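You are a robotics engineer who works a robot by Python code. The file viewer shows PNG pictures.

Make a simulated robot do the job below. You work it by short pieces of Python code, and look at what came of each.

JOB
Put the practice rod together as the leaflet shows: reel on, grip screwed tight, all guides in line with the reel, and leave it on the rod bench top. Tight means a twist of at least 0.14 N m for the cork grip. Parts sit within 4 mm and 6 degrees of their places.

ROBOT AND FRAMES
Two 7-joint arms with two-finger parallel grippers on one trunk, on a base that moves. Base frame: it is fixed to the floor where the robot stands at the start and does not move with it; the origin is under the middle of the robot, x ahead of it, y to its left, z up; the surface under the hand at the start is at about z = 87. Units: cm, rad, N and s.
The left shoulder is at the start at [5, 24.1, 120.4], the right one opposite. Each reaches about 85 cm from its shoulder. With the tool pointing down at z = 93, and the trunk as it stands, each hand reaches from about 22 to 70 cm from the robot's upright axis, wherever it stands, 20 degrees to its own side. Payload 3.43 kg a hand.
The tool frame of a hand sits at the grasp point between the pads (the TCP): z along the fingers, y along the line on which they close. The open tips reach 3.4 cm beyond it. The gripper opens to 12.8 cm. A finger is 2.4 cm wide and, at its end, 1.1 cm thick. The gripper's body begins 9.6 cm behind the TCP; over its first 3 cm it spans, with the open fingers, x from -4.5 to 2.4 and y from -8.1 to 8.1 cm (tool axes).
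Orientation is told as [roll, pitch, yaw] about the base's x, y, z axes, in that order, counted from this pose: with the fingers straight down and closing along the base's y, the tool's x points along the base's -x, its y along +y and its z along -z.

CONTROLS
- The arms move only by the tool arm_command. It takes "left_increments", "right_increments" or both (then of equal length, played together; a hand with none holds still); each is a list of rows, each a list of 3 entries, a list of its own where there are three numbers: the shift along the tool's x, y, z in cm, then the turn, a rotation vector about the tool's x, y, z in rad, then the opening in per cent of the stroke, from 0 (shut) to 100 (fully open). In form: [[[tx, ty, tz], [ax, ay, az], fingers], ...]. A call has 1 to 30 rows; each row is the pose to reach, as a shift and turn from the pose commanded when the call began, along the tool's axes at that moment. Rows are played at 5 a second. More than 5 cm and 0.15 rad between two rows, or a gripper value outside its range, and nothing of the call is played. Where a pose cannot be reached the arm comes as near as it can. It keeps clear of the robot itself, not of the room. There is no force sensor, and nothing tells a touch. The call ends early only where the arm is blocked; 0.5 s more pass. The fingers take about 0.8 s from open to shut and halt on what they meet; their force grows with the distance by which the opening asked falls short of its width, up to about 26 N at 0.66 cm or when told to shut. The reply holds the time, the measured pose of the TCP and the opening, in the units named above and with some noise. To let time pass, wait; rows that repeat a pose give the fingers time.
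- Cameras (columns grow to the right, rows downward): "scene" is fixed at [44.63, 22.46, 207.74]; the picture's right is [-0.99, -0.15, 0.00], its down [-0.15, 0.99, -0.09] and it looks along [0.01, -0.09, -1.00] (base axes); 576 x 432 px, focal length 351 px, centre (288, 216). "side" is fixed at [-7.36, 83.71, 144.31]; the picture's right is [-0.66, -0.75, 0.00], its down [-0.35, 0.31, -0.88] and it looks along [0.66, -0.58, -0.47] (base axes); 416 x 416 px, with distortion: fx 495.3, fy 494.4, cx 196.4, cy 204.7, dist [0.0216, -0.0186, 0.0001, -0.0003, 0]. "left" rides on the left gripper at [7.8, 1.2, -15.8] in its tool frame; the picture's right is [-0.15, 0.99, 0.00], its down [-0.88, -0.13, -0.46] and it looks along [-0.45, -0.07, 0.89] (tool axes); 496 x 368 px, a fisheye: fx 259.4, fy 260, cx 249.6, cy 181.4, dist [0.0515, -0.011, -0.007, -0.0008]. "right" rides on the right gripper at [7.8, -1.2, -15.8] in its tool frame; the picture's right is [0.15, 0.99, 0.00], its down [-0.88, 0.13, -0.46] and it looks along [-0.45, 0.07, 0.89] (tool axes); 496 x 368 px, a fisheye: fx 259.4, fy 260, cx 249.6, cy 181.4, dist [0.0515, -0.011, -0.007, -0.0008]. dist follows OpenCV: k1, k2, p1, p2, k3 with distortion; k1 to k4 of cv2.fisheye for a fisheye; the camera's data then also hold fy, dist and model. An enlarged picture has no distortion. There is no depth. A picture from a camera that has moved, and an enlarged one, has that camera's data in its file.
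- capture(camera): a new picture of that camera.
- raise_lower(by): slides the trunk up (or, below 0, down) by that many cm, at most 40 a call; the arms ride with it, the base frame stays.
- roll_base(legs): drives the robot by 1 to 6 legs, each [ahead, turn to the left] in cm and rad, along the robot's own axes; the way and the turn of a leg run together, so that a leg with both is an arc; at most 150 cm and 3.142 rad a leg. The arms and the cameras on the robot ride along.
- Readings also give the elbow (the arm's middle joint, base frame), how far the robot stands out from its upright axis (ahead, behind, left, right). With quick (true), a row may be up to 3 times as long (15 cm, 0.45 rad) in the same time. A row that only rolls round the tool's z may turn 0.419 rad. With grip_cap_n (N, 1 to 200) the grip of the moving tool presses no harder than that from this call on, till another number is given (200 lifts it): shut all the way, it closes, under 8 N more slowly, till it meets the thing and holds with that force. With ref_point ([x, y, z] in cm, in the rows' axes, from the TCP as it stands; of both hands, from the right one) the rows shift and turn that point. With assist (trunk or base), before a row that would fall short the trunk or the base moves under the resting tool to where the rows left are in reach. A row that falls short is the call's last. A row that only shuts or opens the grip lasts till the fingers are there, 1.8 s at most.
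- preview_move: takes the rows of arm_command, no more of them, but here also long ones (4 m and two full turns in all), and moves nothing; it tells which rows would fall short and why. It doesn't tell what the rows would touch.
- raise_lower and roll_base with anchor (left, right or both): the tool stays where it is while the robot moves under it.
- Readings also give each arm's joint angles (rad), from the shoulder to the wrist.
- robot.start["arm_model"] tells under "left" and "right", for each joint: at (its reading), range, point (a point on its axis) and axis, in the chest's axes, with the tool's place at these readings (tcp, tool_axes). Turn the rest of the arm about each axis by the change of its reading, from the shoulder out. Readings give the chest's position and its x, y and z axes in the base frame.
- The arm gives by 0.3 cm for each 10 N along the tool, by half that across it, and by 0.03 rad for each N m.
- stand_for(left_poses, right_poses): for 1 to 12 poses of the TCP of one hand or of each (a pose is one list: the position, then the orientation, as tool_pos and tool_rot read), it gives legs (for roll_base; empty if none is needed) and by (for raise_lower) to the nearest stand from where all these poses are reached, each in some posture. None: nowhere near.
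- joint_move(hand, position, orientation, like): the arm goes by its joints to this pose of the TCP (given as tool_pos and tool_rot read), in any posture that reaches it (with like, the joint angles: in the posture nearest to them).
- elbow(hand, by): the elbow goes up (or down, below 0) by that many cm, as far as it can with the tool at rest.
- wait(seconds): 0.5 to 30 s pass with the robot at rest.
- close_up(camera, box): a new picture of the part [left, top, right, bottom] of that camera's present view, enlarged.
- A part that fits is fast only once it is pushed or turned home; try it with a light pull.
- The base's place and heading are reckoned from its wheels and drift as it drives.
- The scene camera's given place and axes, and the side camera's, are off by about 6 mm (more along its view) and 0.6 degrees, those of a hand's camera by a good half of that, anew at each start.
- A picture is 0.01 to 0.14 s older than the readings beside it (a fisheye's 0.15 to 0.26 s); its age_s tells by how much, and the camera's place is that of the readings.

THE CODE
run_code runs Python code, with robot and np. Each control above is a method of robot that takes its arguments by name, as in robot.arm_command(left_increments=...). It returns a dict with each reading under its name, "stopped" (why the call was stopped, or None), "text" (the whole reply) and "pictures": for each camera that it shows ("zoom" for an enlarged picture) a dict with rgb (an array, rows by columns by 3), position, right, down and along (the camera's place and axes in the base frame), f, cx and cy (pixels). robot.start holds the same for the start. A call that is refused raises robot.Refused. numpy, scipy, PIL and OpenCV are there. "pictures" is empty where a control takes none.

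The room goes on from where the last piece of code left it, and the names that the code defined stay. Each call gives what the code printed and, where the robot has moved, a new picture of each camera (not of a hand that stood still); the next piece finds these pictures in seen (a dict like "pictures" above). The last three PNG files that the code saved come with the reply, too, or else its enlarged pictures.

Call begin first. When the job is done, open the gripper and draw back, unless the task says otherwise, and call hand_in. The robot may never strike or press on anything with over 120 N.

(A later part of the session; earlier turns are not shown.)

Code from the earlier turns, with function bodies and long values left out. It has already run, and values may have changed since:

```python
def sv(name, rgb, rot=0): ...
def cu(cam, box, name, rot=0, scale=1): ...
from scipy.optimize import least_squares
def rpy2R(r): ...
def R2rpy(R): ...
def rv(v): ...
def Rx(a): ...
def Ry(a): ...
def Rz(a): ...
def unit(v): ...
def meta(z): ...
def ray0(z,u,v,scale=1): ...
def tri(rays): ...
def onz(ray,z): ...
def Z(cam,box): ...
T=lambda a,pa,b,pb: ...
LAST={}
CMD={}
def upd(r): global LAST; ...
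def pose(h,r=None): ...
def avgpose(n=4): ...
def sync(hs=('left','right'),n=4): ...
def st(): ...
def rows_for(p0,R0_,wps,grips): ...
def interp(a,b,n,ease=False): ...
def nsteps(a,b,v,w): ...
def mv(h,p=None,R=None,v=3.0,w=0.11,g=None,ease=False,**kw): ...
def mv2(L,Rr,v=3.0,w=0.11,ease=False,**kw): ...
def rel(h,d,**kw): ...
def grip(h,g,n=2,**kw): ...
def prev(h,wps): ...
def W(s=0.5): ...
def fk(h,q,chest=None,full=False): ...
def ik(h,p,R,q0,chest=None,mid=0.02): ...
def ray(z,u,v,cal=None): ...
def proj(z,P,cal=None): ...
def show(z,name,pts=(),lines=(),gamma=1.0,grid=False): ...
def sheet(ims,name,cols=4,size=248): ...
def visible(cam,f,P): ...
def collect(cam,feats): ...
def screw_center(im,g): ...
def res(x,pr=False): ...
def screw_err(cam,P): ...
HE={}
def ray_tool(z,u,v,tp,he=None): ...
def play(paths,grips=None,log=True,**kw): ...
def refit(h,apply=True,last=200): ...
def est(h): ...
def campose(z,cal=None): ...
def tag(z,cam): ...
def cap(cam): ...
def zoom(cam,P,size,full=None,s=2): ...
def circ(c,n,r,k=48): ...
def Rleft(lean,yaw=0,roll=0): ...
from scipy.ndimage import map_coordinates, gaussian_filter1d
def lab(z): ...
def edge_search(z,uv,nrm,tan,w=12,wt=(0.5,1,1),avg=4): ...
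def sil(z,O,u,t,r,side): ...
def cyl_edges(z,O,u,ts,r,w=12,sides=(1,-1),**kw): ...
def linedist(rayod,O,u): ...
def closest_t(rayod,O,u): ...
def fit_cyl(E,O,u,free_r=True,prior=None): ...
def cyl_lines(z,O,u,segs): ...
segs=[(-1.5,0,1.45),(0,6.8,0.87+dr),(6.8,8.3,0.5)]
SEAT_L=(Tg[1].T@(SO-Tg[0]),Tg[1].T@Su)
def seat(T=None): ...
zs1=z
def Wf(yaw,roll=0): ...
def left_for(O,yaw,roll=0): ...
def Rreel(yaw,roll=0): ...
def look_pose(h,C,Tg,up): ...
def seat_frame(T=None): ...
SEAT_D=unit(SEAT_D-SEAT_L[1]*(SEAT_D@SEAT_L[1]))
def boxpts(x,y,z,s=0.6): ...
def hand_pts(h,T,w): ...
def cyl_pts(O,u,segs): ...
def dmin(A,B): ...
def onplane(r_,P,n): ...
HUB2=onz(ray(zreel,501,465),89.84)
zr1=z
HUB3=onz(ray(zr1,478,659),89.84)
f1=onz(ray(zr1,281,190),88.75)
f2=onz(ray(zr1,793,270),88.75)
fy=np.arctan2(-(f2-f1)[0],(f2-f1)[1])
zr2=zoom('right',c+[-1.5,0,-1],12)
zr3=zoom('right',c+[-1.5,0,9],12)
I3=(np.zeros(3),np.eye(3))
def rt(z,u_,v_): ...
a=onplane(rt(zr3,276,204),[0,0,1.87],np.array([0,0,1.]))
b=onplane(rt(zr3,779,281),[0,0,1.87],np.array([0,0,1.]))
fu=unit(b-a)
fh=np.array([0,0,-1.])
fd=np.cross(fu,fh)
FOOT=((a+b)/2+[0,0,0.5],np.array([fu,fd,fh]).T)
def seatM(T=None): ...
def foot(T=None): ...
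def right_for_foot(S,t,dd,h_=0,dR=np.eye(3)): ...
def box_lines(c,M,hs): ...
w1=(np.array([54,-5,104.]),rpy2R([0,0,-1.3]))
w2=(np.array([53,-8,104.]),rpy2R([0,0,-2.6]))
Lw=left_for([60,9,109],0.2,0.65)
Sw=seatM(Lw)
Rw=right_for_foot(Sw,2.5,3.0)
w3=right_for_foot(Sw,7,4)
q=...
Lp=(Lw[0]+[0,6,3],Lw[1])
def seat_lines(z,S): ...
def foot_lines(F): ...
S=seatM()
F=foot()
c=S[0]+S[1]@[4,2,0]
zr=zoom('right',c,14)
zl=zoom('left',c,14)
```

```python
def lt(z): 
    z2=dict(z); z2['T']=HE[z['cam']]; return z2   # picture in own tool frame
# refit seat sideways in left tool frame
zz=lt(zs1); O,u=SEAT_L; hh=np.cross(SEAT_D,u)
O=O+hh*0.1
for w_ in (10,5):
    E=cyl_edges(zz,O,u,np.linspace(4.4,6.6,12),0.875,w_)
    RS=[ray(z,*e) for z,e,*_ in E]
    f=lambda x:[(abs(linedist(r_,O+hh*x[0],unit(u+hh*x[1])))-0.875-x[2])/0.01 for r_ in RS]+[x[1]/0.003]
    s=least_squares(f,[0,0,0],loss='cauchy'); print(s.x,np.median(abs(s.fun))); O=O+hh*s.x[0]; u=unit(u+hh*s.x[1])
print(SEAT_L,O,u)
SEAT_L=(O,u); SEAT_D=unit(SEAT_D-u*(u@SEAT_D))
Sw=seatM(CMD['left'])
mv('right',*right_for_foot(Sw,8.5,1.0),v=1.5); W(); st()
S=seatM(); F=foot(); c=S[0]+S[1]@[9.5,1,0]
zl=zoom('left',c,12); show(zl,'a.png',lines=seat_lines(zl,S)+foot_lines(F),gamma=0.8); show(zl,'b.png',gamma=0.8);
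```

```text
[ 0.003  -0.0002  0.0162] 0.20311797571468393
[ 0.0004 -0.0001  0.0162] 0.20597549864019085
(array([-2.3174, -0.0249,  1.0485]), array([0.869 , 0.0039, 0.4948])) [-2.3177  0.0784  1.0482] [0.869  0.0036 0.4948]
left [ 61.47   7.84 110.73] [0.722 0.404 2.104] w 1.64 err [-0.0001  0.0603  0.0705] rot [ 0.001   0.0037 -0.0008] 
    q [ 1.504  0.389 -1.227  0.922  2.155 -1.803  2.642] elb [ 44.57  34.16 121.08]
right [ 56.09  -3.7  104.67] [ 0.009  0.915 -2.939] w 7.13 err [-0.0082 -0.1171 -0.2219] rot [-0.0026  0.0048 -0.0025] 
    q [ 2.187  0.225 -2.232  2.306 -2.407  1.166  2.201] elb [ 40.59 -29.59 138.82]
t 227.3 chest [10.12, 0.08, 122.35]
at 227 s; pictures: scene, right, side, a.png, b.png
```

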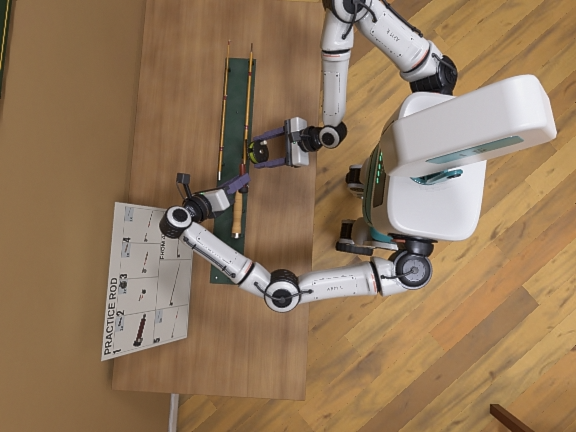

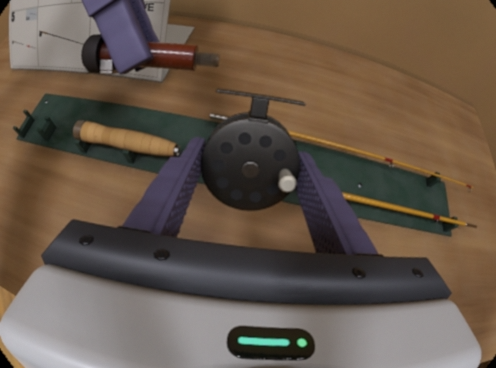

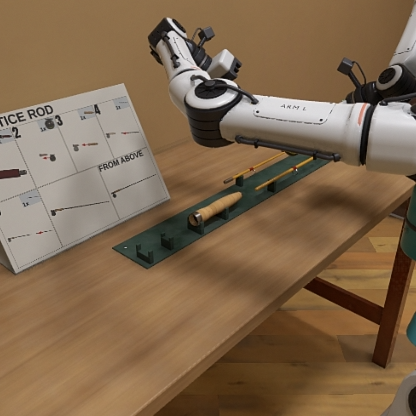

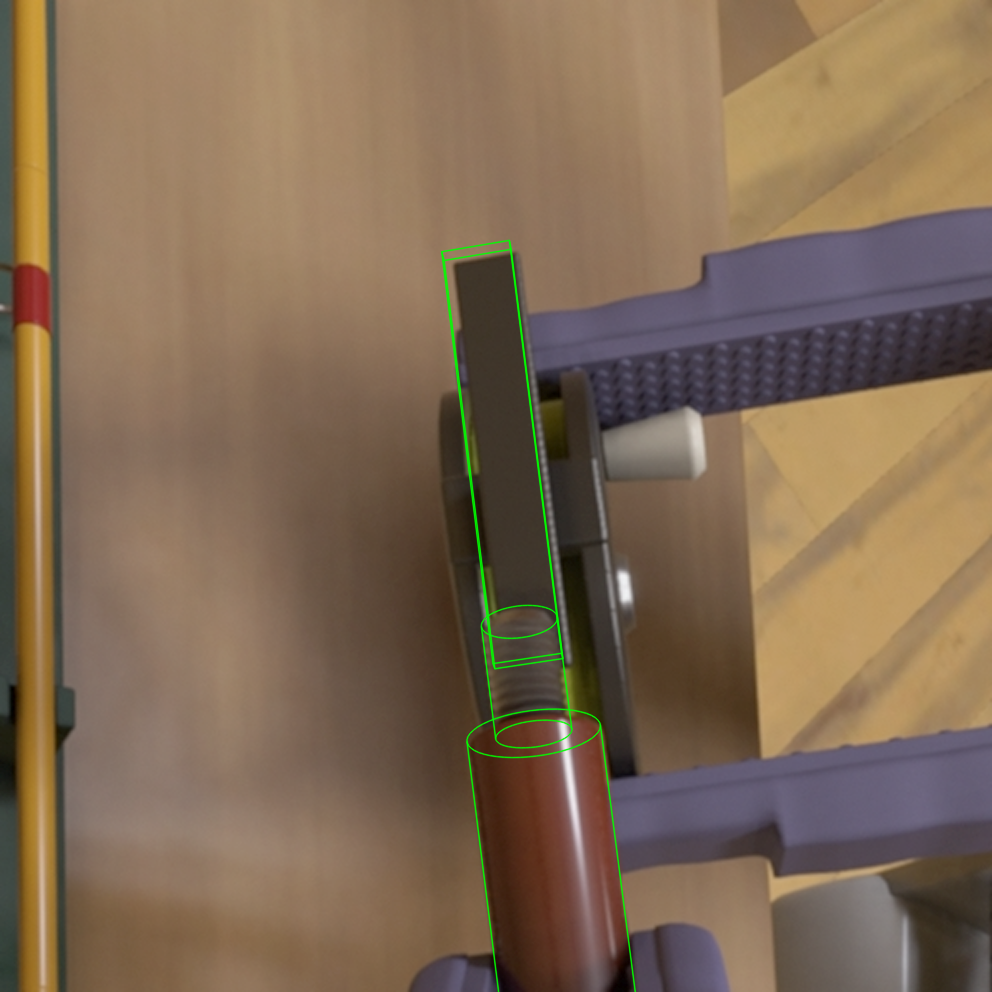

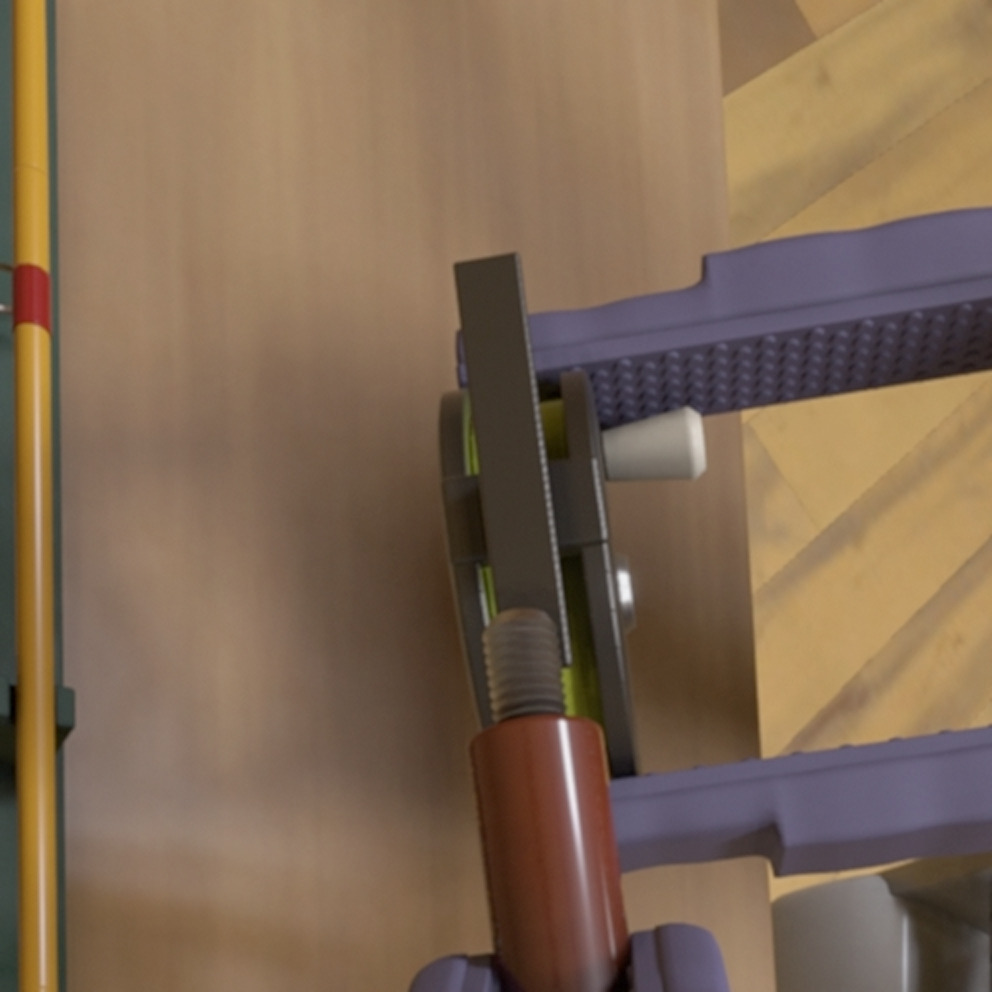

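```python
def edge_pts(z,A,B,n=10,w=12,**kw):
    a,b=proj(z,np.array(A)),proj(z,np.array(B)); tan=unit(b-a); nrm=np.array([-tan[1],tan[0]])
    return [e for e in (edge_search(z,proj(z,np.array(A)+(np.array(B)-A)*s_),nrm,tan,w,**kw) for s_ in np.linspace(0,1,n)) if e is not None]
def inS(z,uv,S,k,val):
    O,M=S; return M.T@(onplane(ray(z,*uv),O+M[:,k]*val,M[:,k])-O)
S=seatM(zl['poses']['left']); O,M=S; P=lambda *a: S[0]+S[1]@np.array(a)
for h_ in (-0.33,0.6):
    pts=np.array([inS(zl,e,S,1,1.9) for e in edge_pts(zl,P(9.5,1.9,h_),P(14.3,1.9,h_),12,7)]); print(pts[:,2].round(3), np.polyfit(pts[:,0],pts[:,2],1))
pts=np.array([inS(zl,e,S,1,6.94) for e in edge_pts(zl,P(13.6,6.94,3.6),P(14.2,6.94,3.6),5,14)]); print('knob',pts.round(3)); print(inS(zl,(705,441),S,1,6.94))
# barrel edges for reference
E=cyl_edges(zl,O,M[:,0],np.linspace(4.5,6.6,8),0.89,6); print([round(linedist(ray(z,*e),O,M[:,0]),3) for z,e,*_ in E])
zr=zoom('right',P(5,1,0),14); show(zr,'a.png',lines=seat_lines(zr,S)+foot_lines(foot()),gamma=0.8);
```

```text
[-0.413 -0.411 -0.411 -0.412 -0.406 -0.41  -0.4   -0.415 -0.41  -0.411 -0.411 -0.411] [ 0.0002 -0.4119]
[0.551 0.553 0.551 0.552 0.553 0.552 0.55  0.556 0.546 0.546 0.563 0.564] [0.0014 0.5367]
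knob [[13.595  6.94   3.822]
 [13.745  6.94   3.824]
 [13.895  6.94   3.823]
 [14.045  6.94   3.82 ]
 [14.194  6.94   3.822]]
[13.9648  6.94    3.2117]
[np.float64(-0.872), np.float64(0.863), np.float64(-0.887), np.float64(0.864), np.float64(-0.879), np.float64(0.861), np.float64(-0.865), np.float64(0.858), np.float64(-0.859), np.float64(0.85), np.float64(-0.859), np.float64(0.843), np.float64(-0.909), np.float64(0.85), np.float64(-0.905), np.float64(0.856)]
at 227 s; pictures: a.png
```

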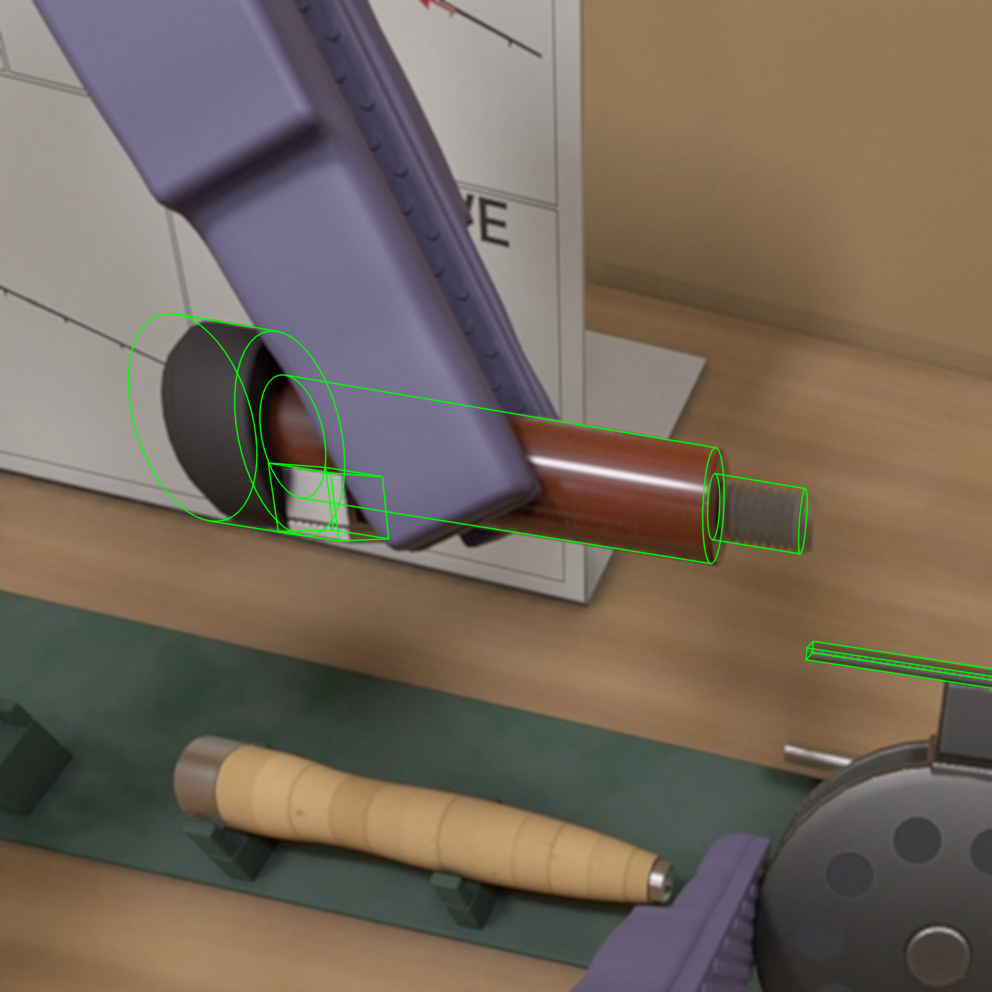

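```python
def knob_h(z,tk,dk):
    S=seatM(z['poses']['left']); P=lambda *a: S[0]+S[1]@np.array(a)
    pts=np.array([inS(z,e,S,1,dk) for e in edge_pts(z,P(tk-0.25,dk,3.17),P(tk+0.25,dk,3.17),5,12)]); return np.median(pts[:,2])
K0=knob_h(zl,13.96,6.94)-0.07-0.01; print(K0)
def srel(dv,**kw):
    "move right hand by dv in seat axes"
    return mv('right',CMD['right'][0]+Sw[1]@np.array(dv,float),**kw)
def meas_reel(save=True):
    W(); S=seatM(); F=foot(); c=S[1].T@(F[0]-S[0]); P=lambda *a: S[0]+S[1]@np.array(a)
    zl=zoom('left',P(c[0]+2.3,5,1.5),8); hoff=knob_h(zl,c[0]+2.35,c[1]+4.96)-K0
    zr=zoom('right',P(3.2,0.6,0),10)
    # seat pose such that the foot has sideways offset hoff
    O=S[0]+S[1][:,2]*(c[2]-hoff); u,d,hh=S[1].T
    for w_ in (14,6):
        E=cyl_edges(zr,O,u,np.linspace(4.4,6.5,10),0.875,w_,sides=(side_top,))+cyl_edges(zr,O,u,np.linspace(-1.0,-0.2,5),1.42,w_)
        RS=[ray(z,*e) for z,e,*_ in E]
        f=lambda x:[(abs(linedist(r_,O+d*x[0],unit(u+d*x[1])))-e[2])/0.01 for r_,e in zip(RS,E)]+[x[1]/0.01]
        s=least_squares(f,[0,0],loss='cauchy'); O=O+d*s.x[0]; u=unit(u+d*s.x[1]); d=unit(d-u*(d@u))
    S2=(O,np.array([u,d,np.cross(d,u)]).T); P=lambda *a: S2[0]+S2[1]@np.array(a)
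    tt=np.median([inS(zr,e,S2,2,0.8)[0] for e in edge_pts(zr,P(0.95,0.5,0.8),P(0.95,1.05,0.8),5,16)])
    S2=(O+u*(tt-0.95),S2[1]); P=lambda *a: S2[0]+S2[1]@np.array(a)
    roof=np.median([inS(zr,e,S2,2,0.8)[1] for e in edge_pts(zr,P(0.2,1.36,0.8),P(0.75,1.36,0.8),5,7)])
    rear=S2[1].T@(F[0]-F[1][:,0]*3.08-S2[0]); front=S2[1].T@(F[0]+F[1][:,0]*3.08-S2[0])
    print('nominal',c-[3.08,0,0],'| rear',rear,'front',front,'roof %.3f'%roof,'res %.3f'%(0.01*np.median(abs(s.fun))))
    if save: show(zr,'a.png',lines=seat_lines(zr,S2),gamma=0.8); show(zr,'b.png',gamma=0.7); show(zl,'c.png',gamma=0.8)
    return rear,front,zr
S=seatM(); side_top=1 if (sil(zr,S[0],S[1][:,0],5,0.875,1)-S[0])@S[1][:,1]<0 else -1
srel([-7.0,0,-0.08],v=1.2); srel([0,-0.65,0],v=0.3)
rear,front,zr=meas_reel()
```

```text
3.1050471447571986
nominal [ 1.5927  1.3743 -0.1418] | rear [1.5149 1.25   0.1366] front [7.6747 1.2004 0.152 ] roof 1.418 res 0.003
at 231 s; pictures: scene, right, side, a.png, b.png, c.png
```

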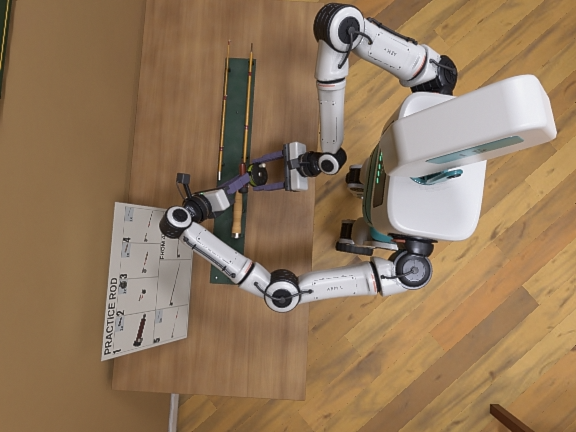

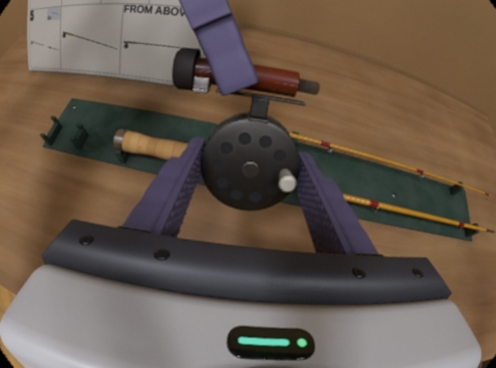

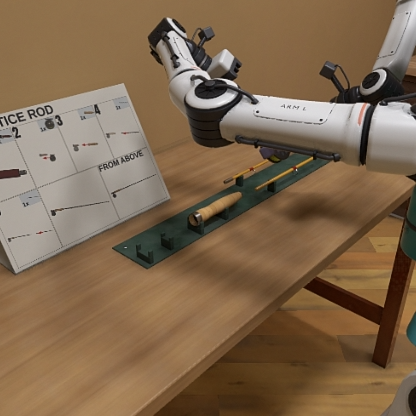

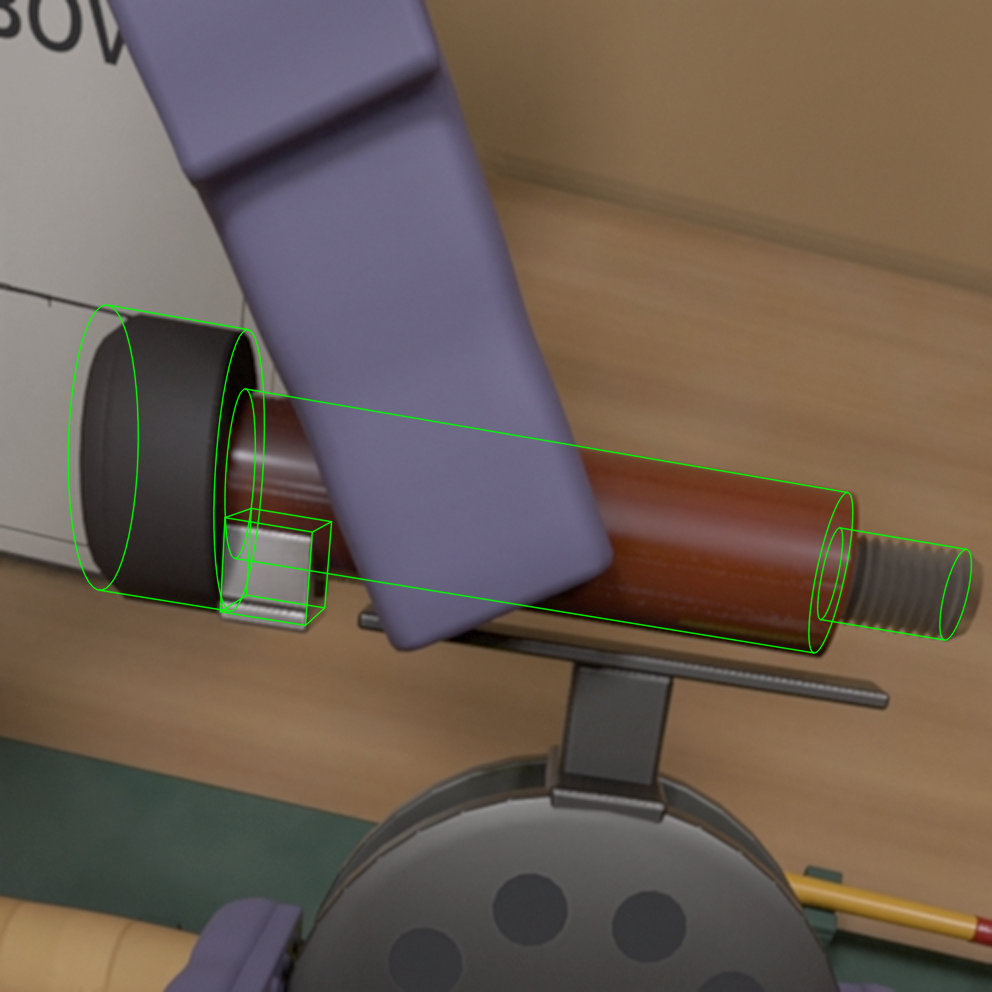

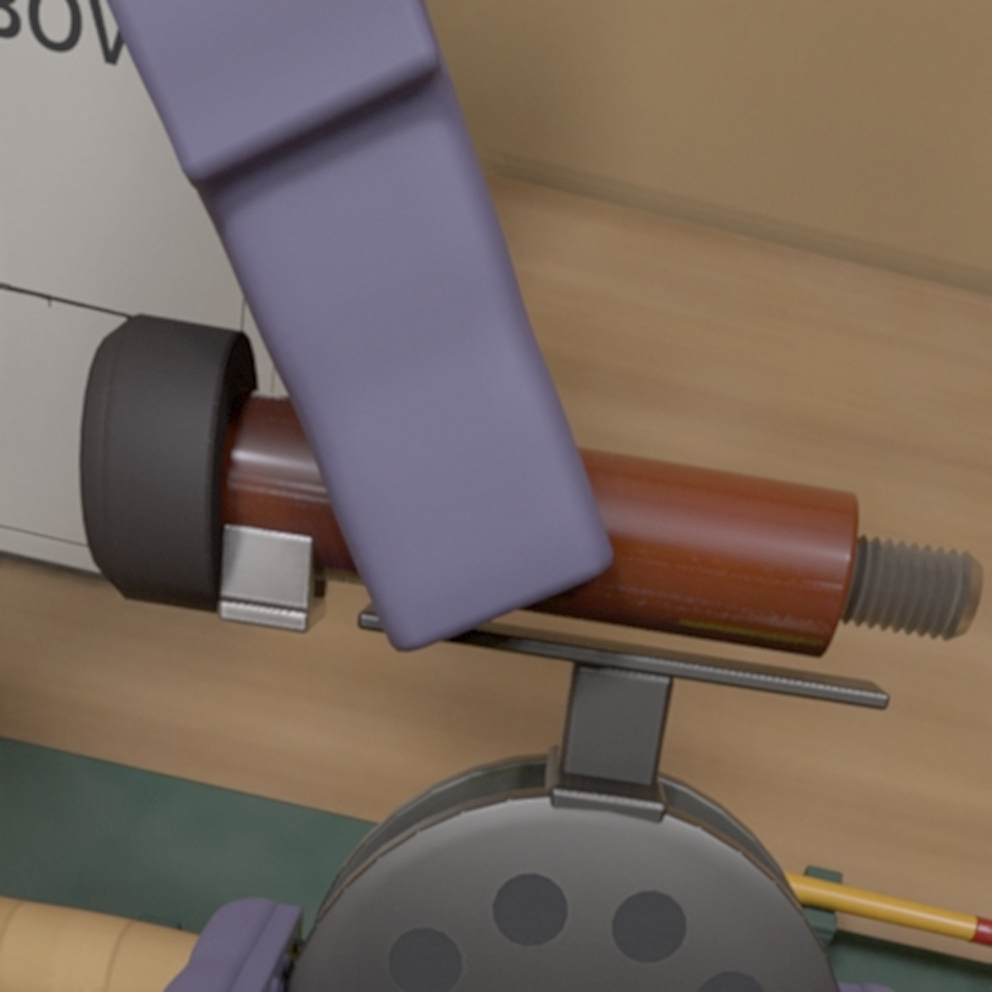

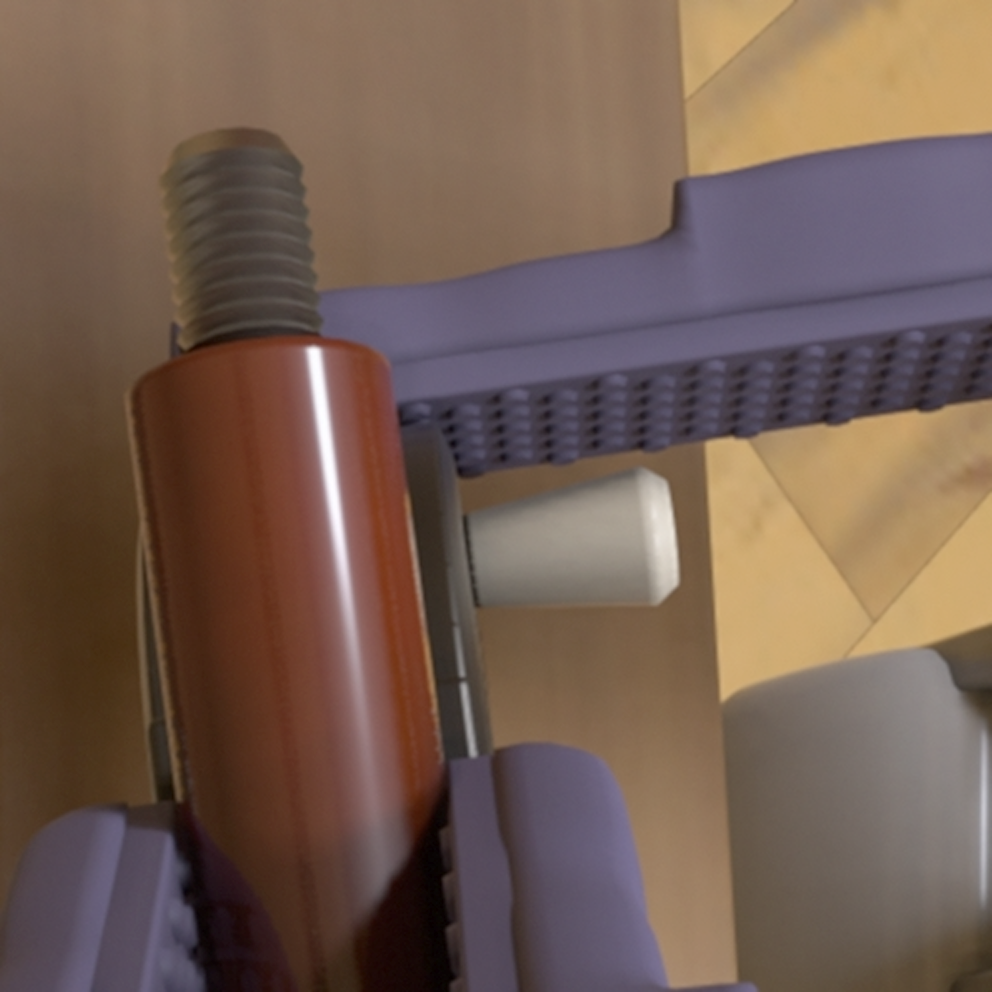

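```python
S=seatM(); F=foot(); c=S[1].T@(F[0]-S[0]); P=lambda *a: S[0]+S[1]@np.array(a)
z2=zoom('left',P(c[0]+2.3,5,1.5),8); print(c,inS(z2,(679,545),S,1,c[1]+4.96), knob_h(z2,c[0]+2.35,c[1]+4.96))
for uv in ((133,420),(394,400),(168,700),(432,690)): print(inS(z2,uv,S,1,0))
print('flange',inS(z2,(481,680),S,1,c[1]+1.4),inS(z2,(145,680),S,1,c[1]+1.4))
S_=seatM(zl['poses']['left']); print('earlier flange',inS(zl,(608,540),S_,1,3.4),inS(zl,(451,562),S_,1,3.4), 'foot',inS(zl,(455,265),S_,1,1.9),inS(zl,(518,254),S_,1,1.9),'knob',inS(zl,(705,441),S_,1,6.94))
show(z2,'a.png',lines=seat_lines(z2,S)+[circ(P(c[0]+2.35,c[1]+4.96,K0),S[1][:,2],0.4),circ(P(c[0],c[1]+4.96,1.2),S[1][:,2],3.58),circ(P(c[0],c[1]+4.96,-1.2),S[1][:,2],3.58)],gamma=0.8)
Pz=lambda *a: S_[0]+S_[1]@np.array(a)
show(zl,'b.png',lines=[circ(Pz(13.96,6.94,K0+0.07),S[1][:,2],0.4),circ(Pz(11.6,6.94,1.27),S[1][:,2],3.58),circ(Pz(11.6,6.94,-1.13),S[1][:,2],3.58)]+box_lines(Pz(11.6,2,0.07),S_[1],[3.08,0.1,0.48]),gamma=0.8);
```

```text
[ 4.6727  1.3743 -0.1418] [6.9225 6.3343 3.0448] 3.0759436138785547
[ 6.6058 -0.     -0.8618]
[ 6.4799 -0.      0.8826]
[ 4.703  -0.     -0.8644]
[ 4.5193 -0.      0.8831]
flange [5.1738 2.7743 1.1956] [ 5.5386  2.7743 -1.3365]
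earlier flange [10.7966  3.4     1.2858] [10.8378  3.4    -1.1612] foot [14.4803  1.9    -0.3928] [14.4856  1.9     0.5372] knob [13.9648  6.94    3.2117]
at 231 s; pictures: a.png, b.png
```

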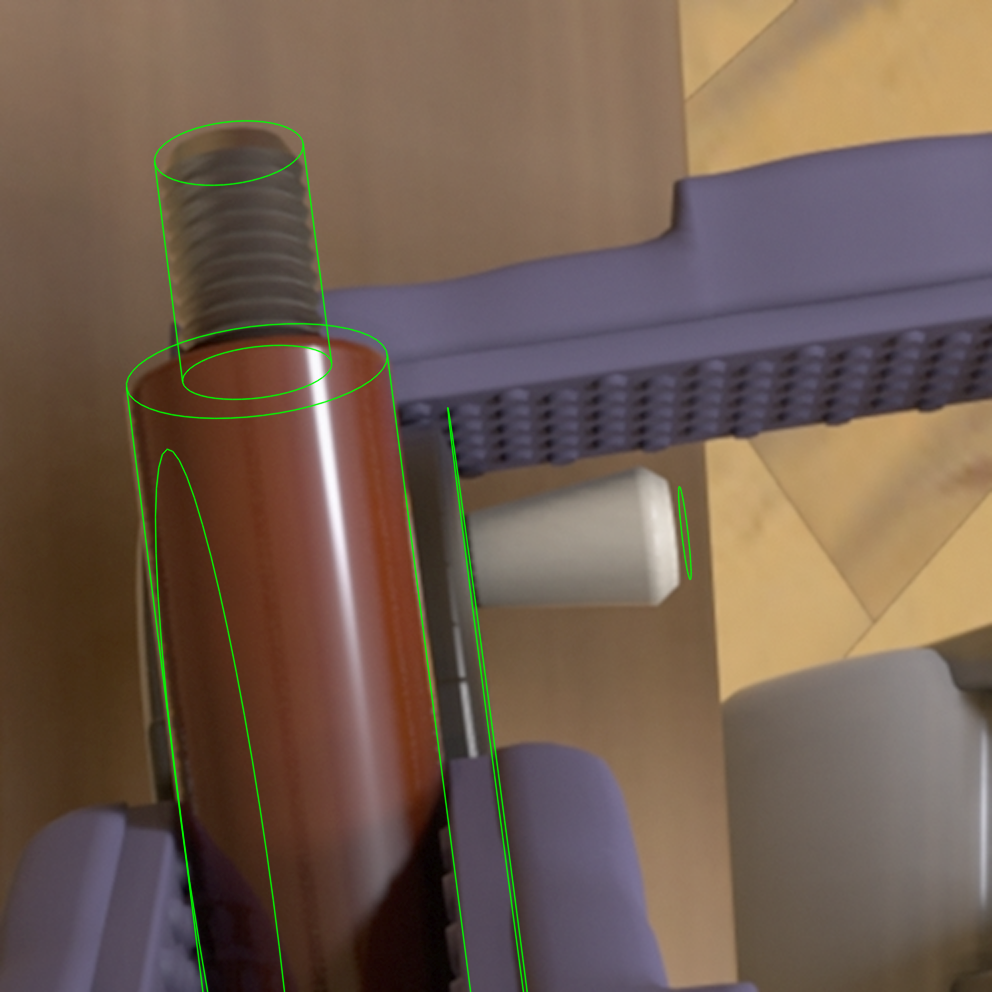

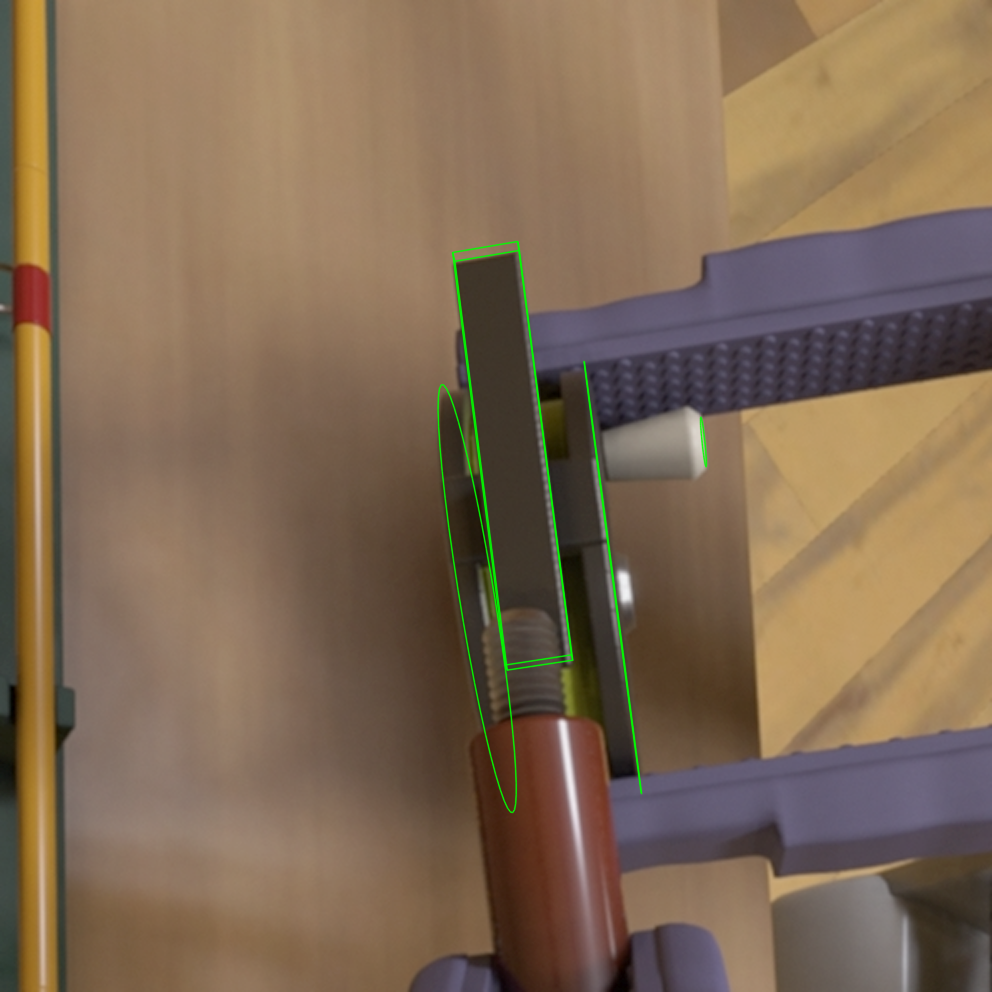

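```python
def knob_h(z,tk,dk):
    S=seatM(z['poses']['left']); hs=np.arange(2.6,3.7,0.005); L=lab(z); out=[]
    for dt in (-0.15,0,0.15):
        uv=proj(z,S[0]+np.c_[np.full_like(hs,tk+dt),np.full_like(hs,dk),hs]@S[1].T)
        pr=map_coordinates(L[...,0],[uv[:,1],uv[:,0]],order=1); g=gaussian_filter1d(pr,3,order=1); out.append(hs[np.argmin(g)])
    return np.median(out)
K0=knob_h(zl,13.96,6.94)-0.072; print(K0,knob_h(z2,6.92,6.33)-K0)
rear,front,zr=meas_reel(False)
# level the foot and move to the slot's height
ang=(front[1]-rear[1])/6.16; print(ang)
F=foot(CMD['right']); piv=F[0]-F[1][:,0]*3.08; Rr=rv(np.cross(Sw[1][:,0],Sw[1][:,1])*(-ang+0.004))
mv('right',piv+Rr@(CMD['right'][0]-piv)+Sw[1]@[-0.25,1.04-rear[1],-rear[2]],Rr@CMD['right'][1],v=0.15)
rear,front,zr=meas_reel()
```

```text
3.1129999999999876 -0.09299999999999642
nominal [ 1.5927  1.3743 -0.1418] | rear [ 1.4747  1.2557 -0.1007] front [ 7.6346  1.2146 -0.0853] roof 1.383 res 0.004
-0.0066665663402334895
nominal [ 1.2751  1.1625 -0.0444] | rear [1.2139 1.0353 0.0786] front [7.3738 1.0682 0.0554] roof 1.354 res 0.003
at 233 s; pictures: scene, side, a.png, b.png, c.png
```

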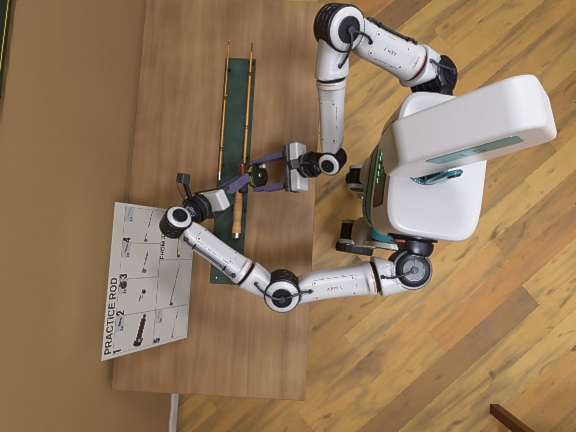

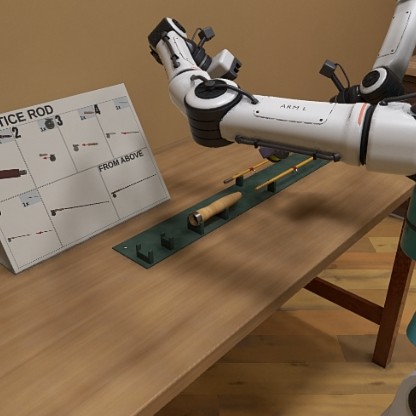

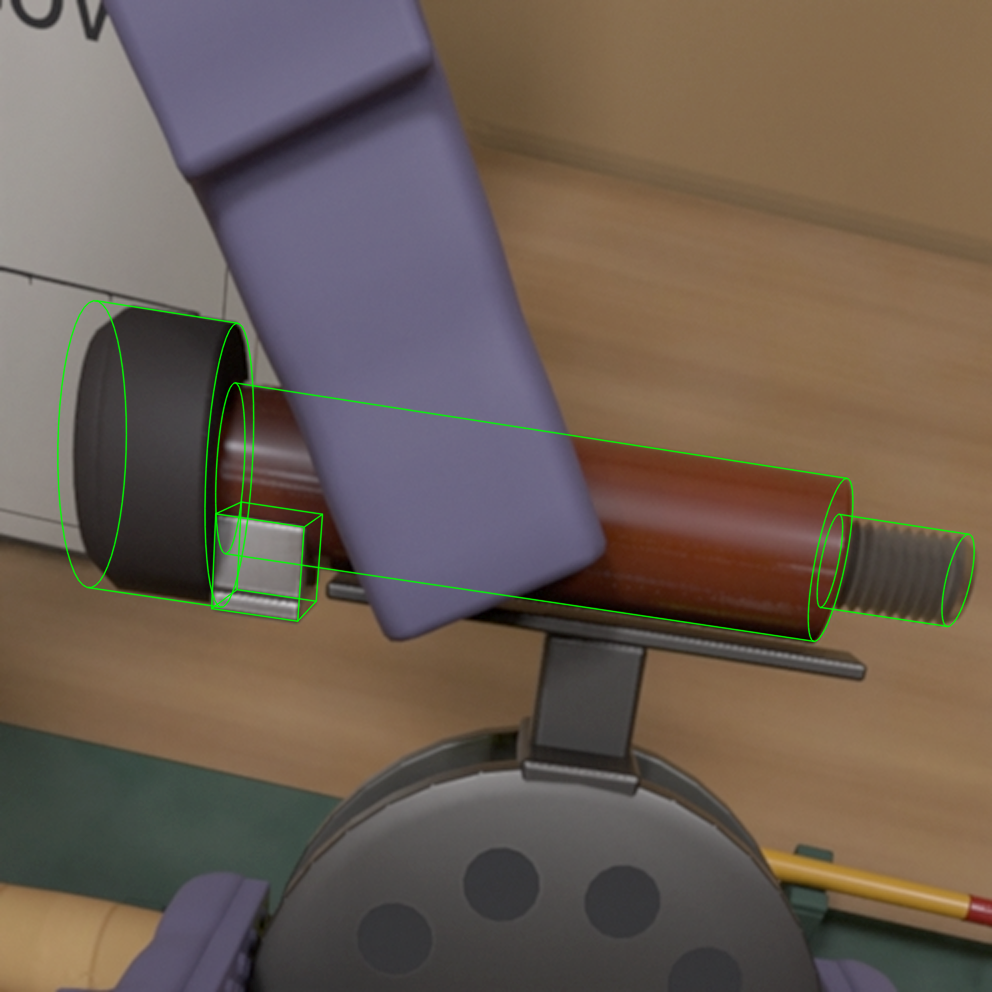

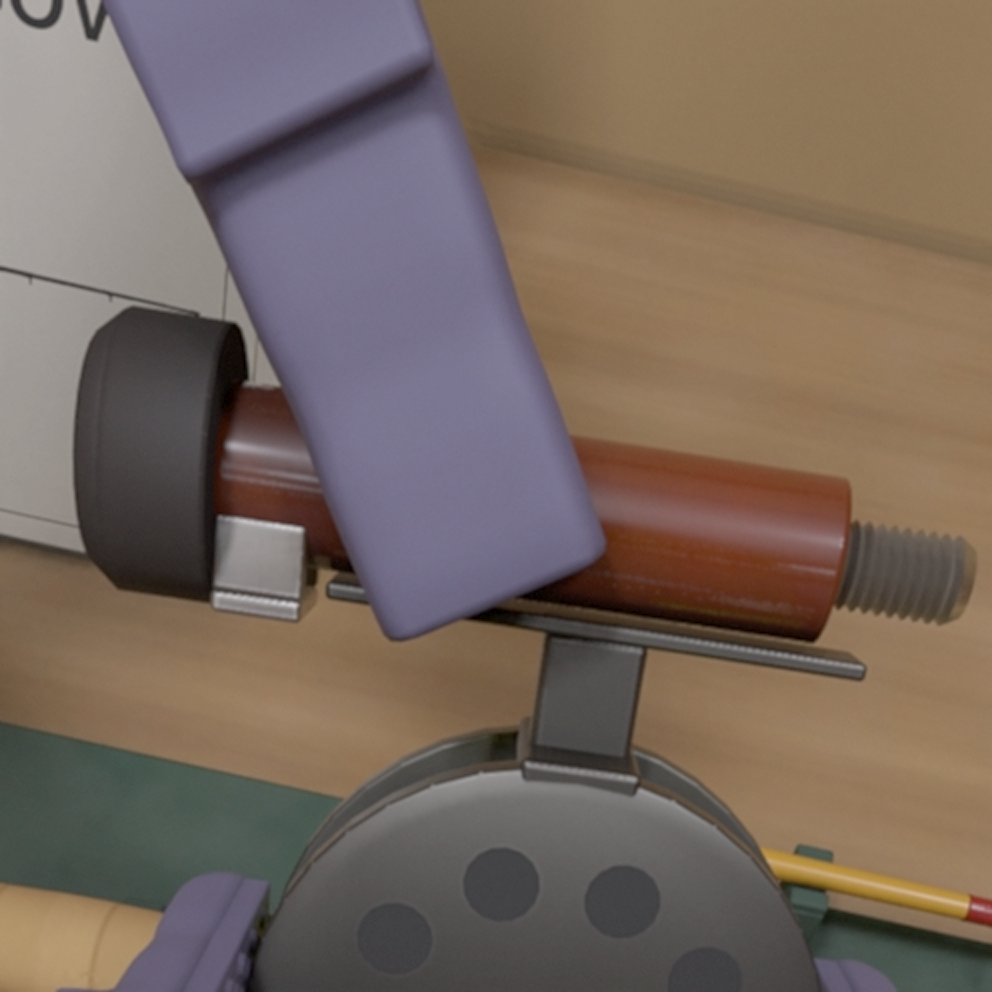

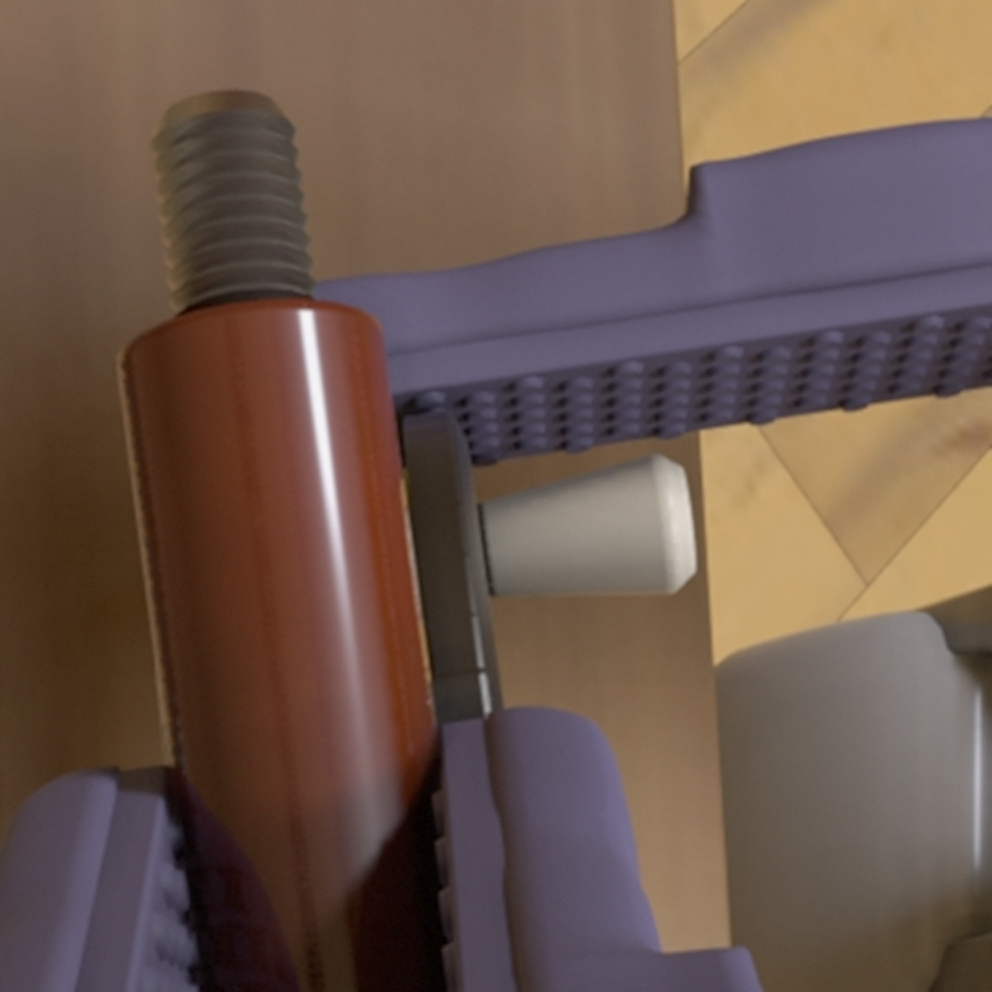

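```python
srel([-0.13,-0.03,-0.06],v=0.1,log=False); rear,front,zr=meas_reel(False)
for i in range(3):
    t0=rear[0]
    srel([-0.2,np.clip(0.6*(1.005-rear[1]),-.04,.04),np.clip(-0.6*rear[2],-.04,.04)],v=0.07,log=False); rear,front,zr=meas_reel(i==2)
    if t0-rear[0]<0.06: print('held up'); rear,front,zr=meas_reel(); break
```

```text
nominal [ 1.0703  1.1399 -0.1028] | rear [ 1.0198  1.0264 -0.0708] front [ 7.1798  1.0284 -0.0952] roof 1.382 res 0.003
nominal [ 0.9541  1.0747 -0.0722] | rear [0.894  1.0093 0.012 ] front [7.054  1.0089 0.002 ] roof 1.382 res 0.003
nominal [ 0.7629  1.0337 -0.0847] | rear [ 0.7143  1.0094 -0.0143] front [ 6.8743  1.0146 -0.0317] roof 1.381 res 0.002
nominal [ 0.5475  1.0669 -0.1176] | rear [0.4443 0.9809 0.0006] front [ 6.6042  1.0146 -0.0266] roof 1.357 res 0.003
at 238 s; pictures: scene, right, side, a.png, b.png, c.png
```

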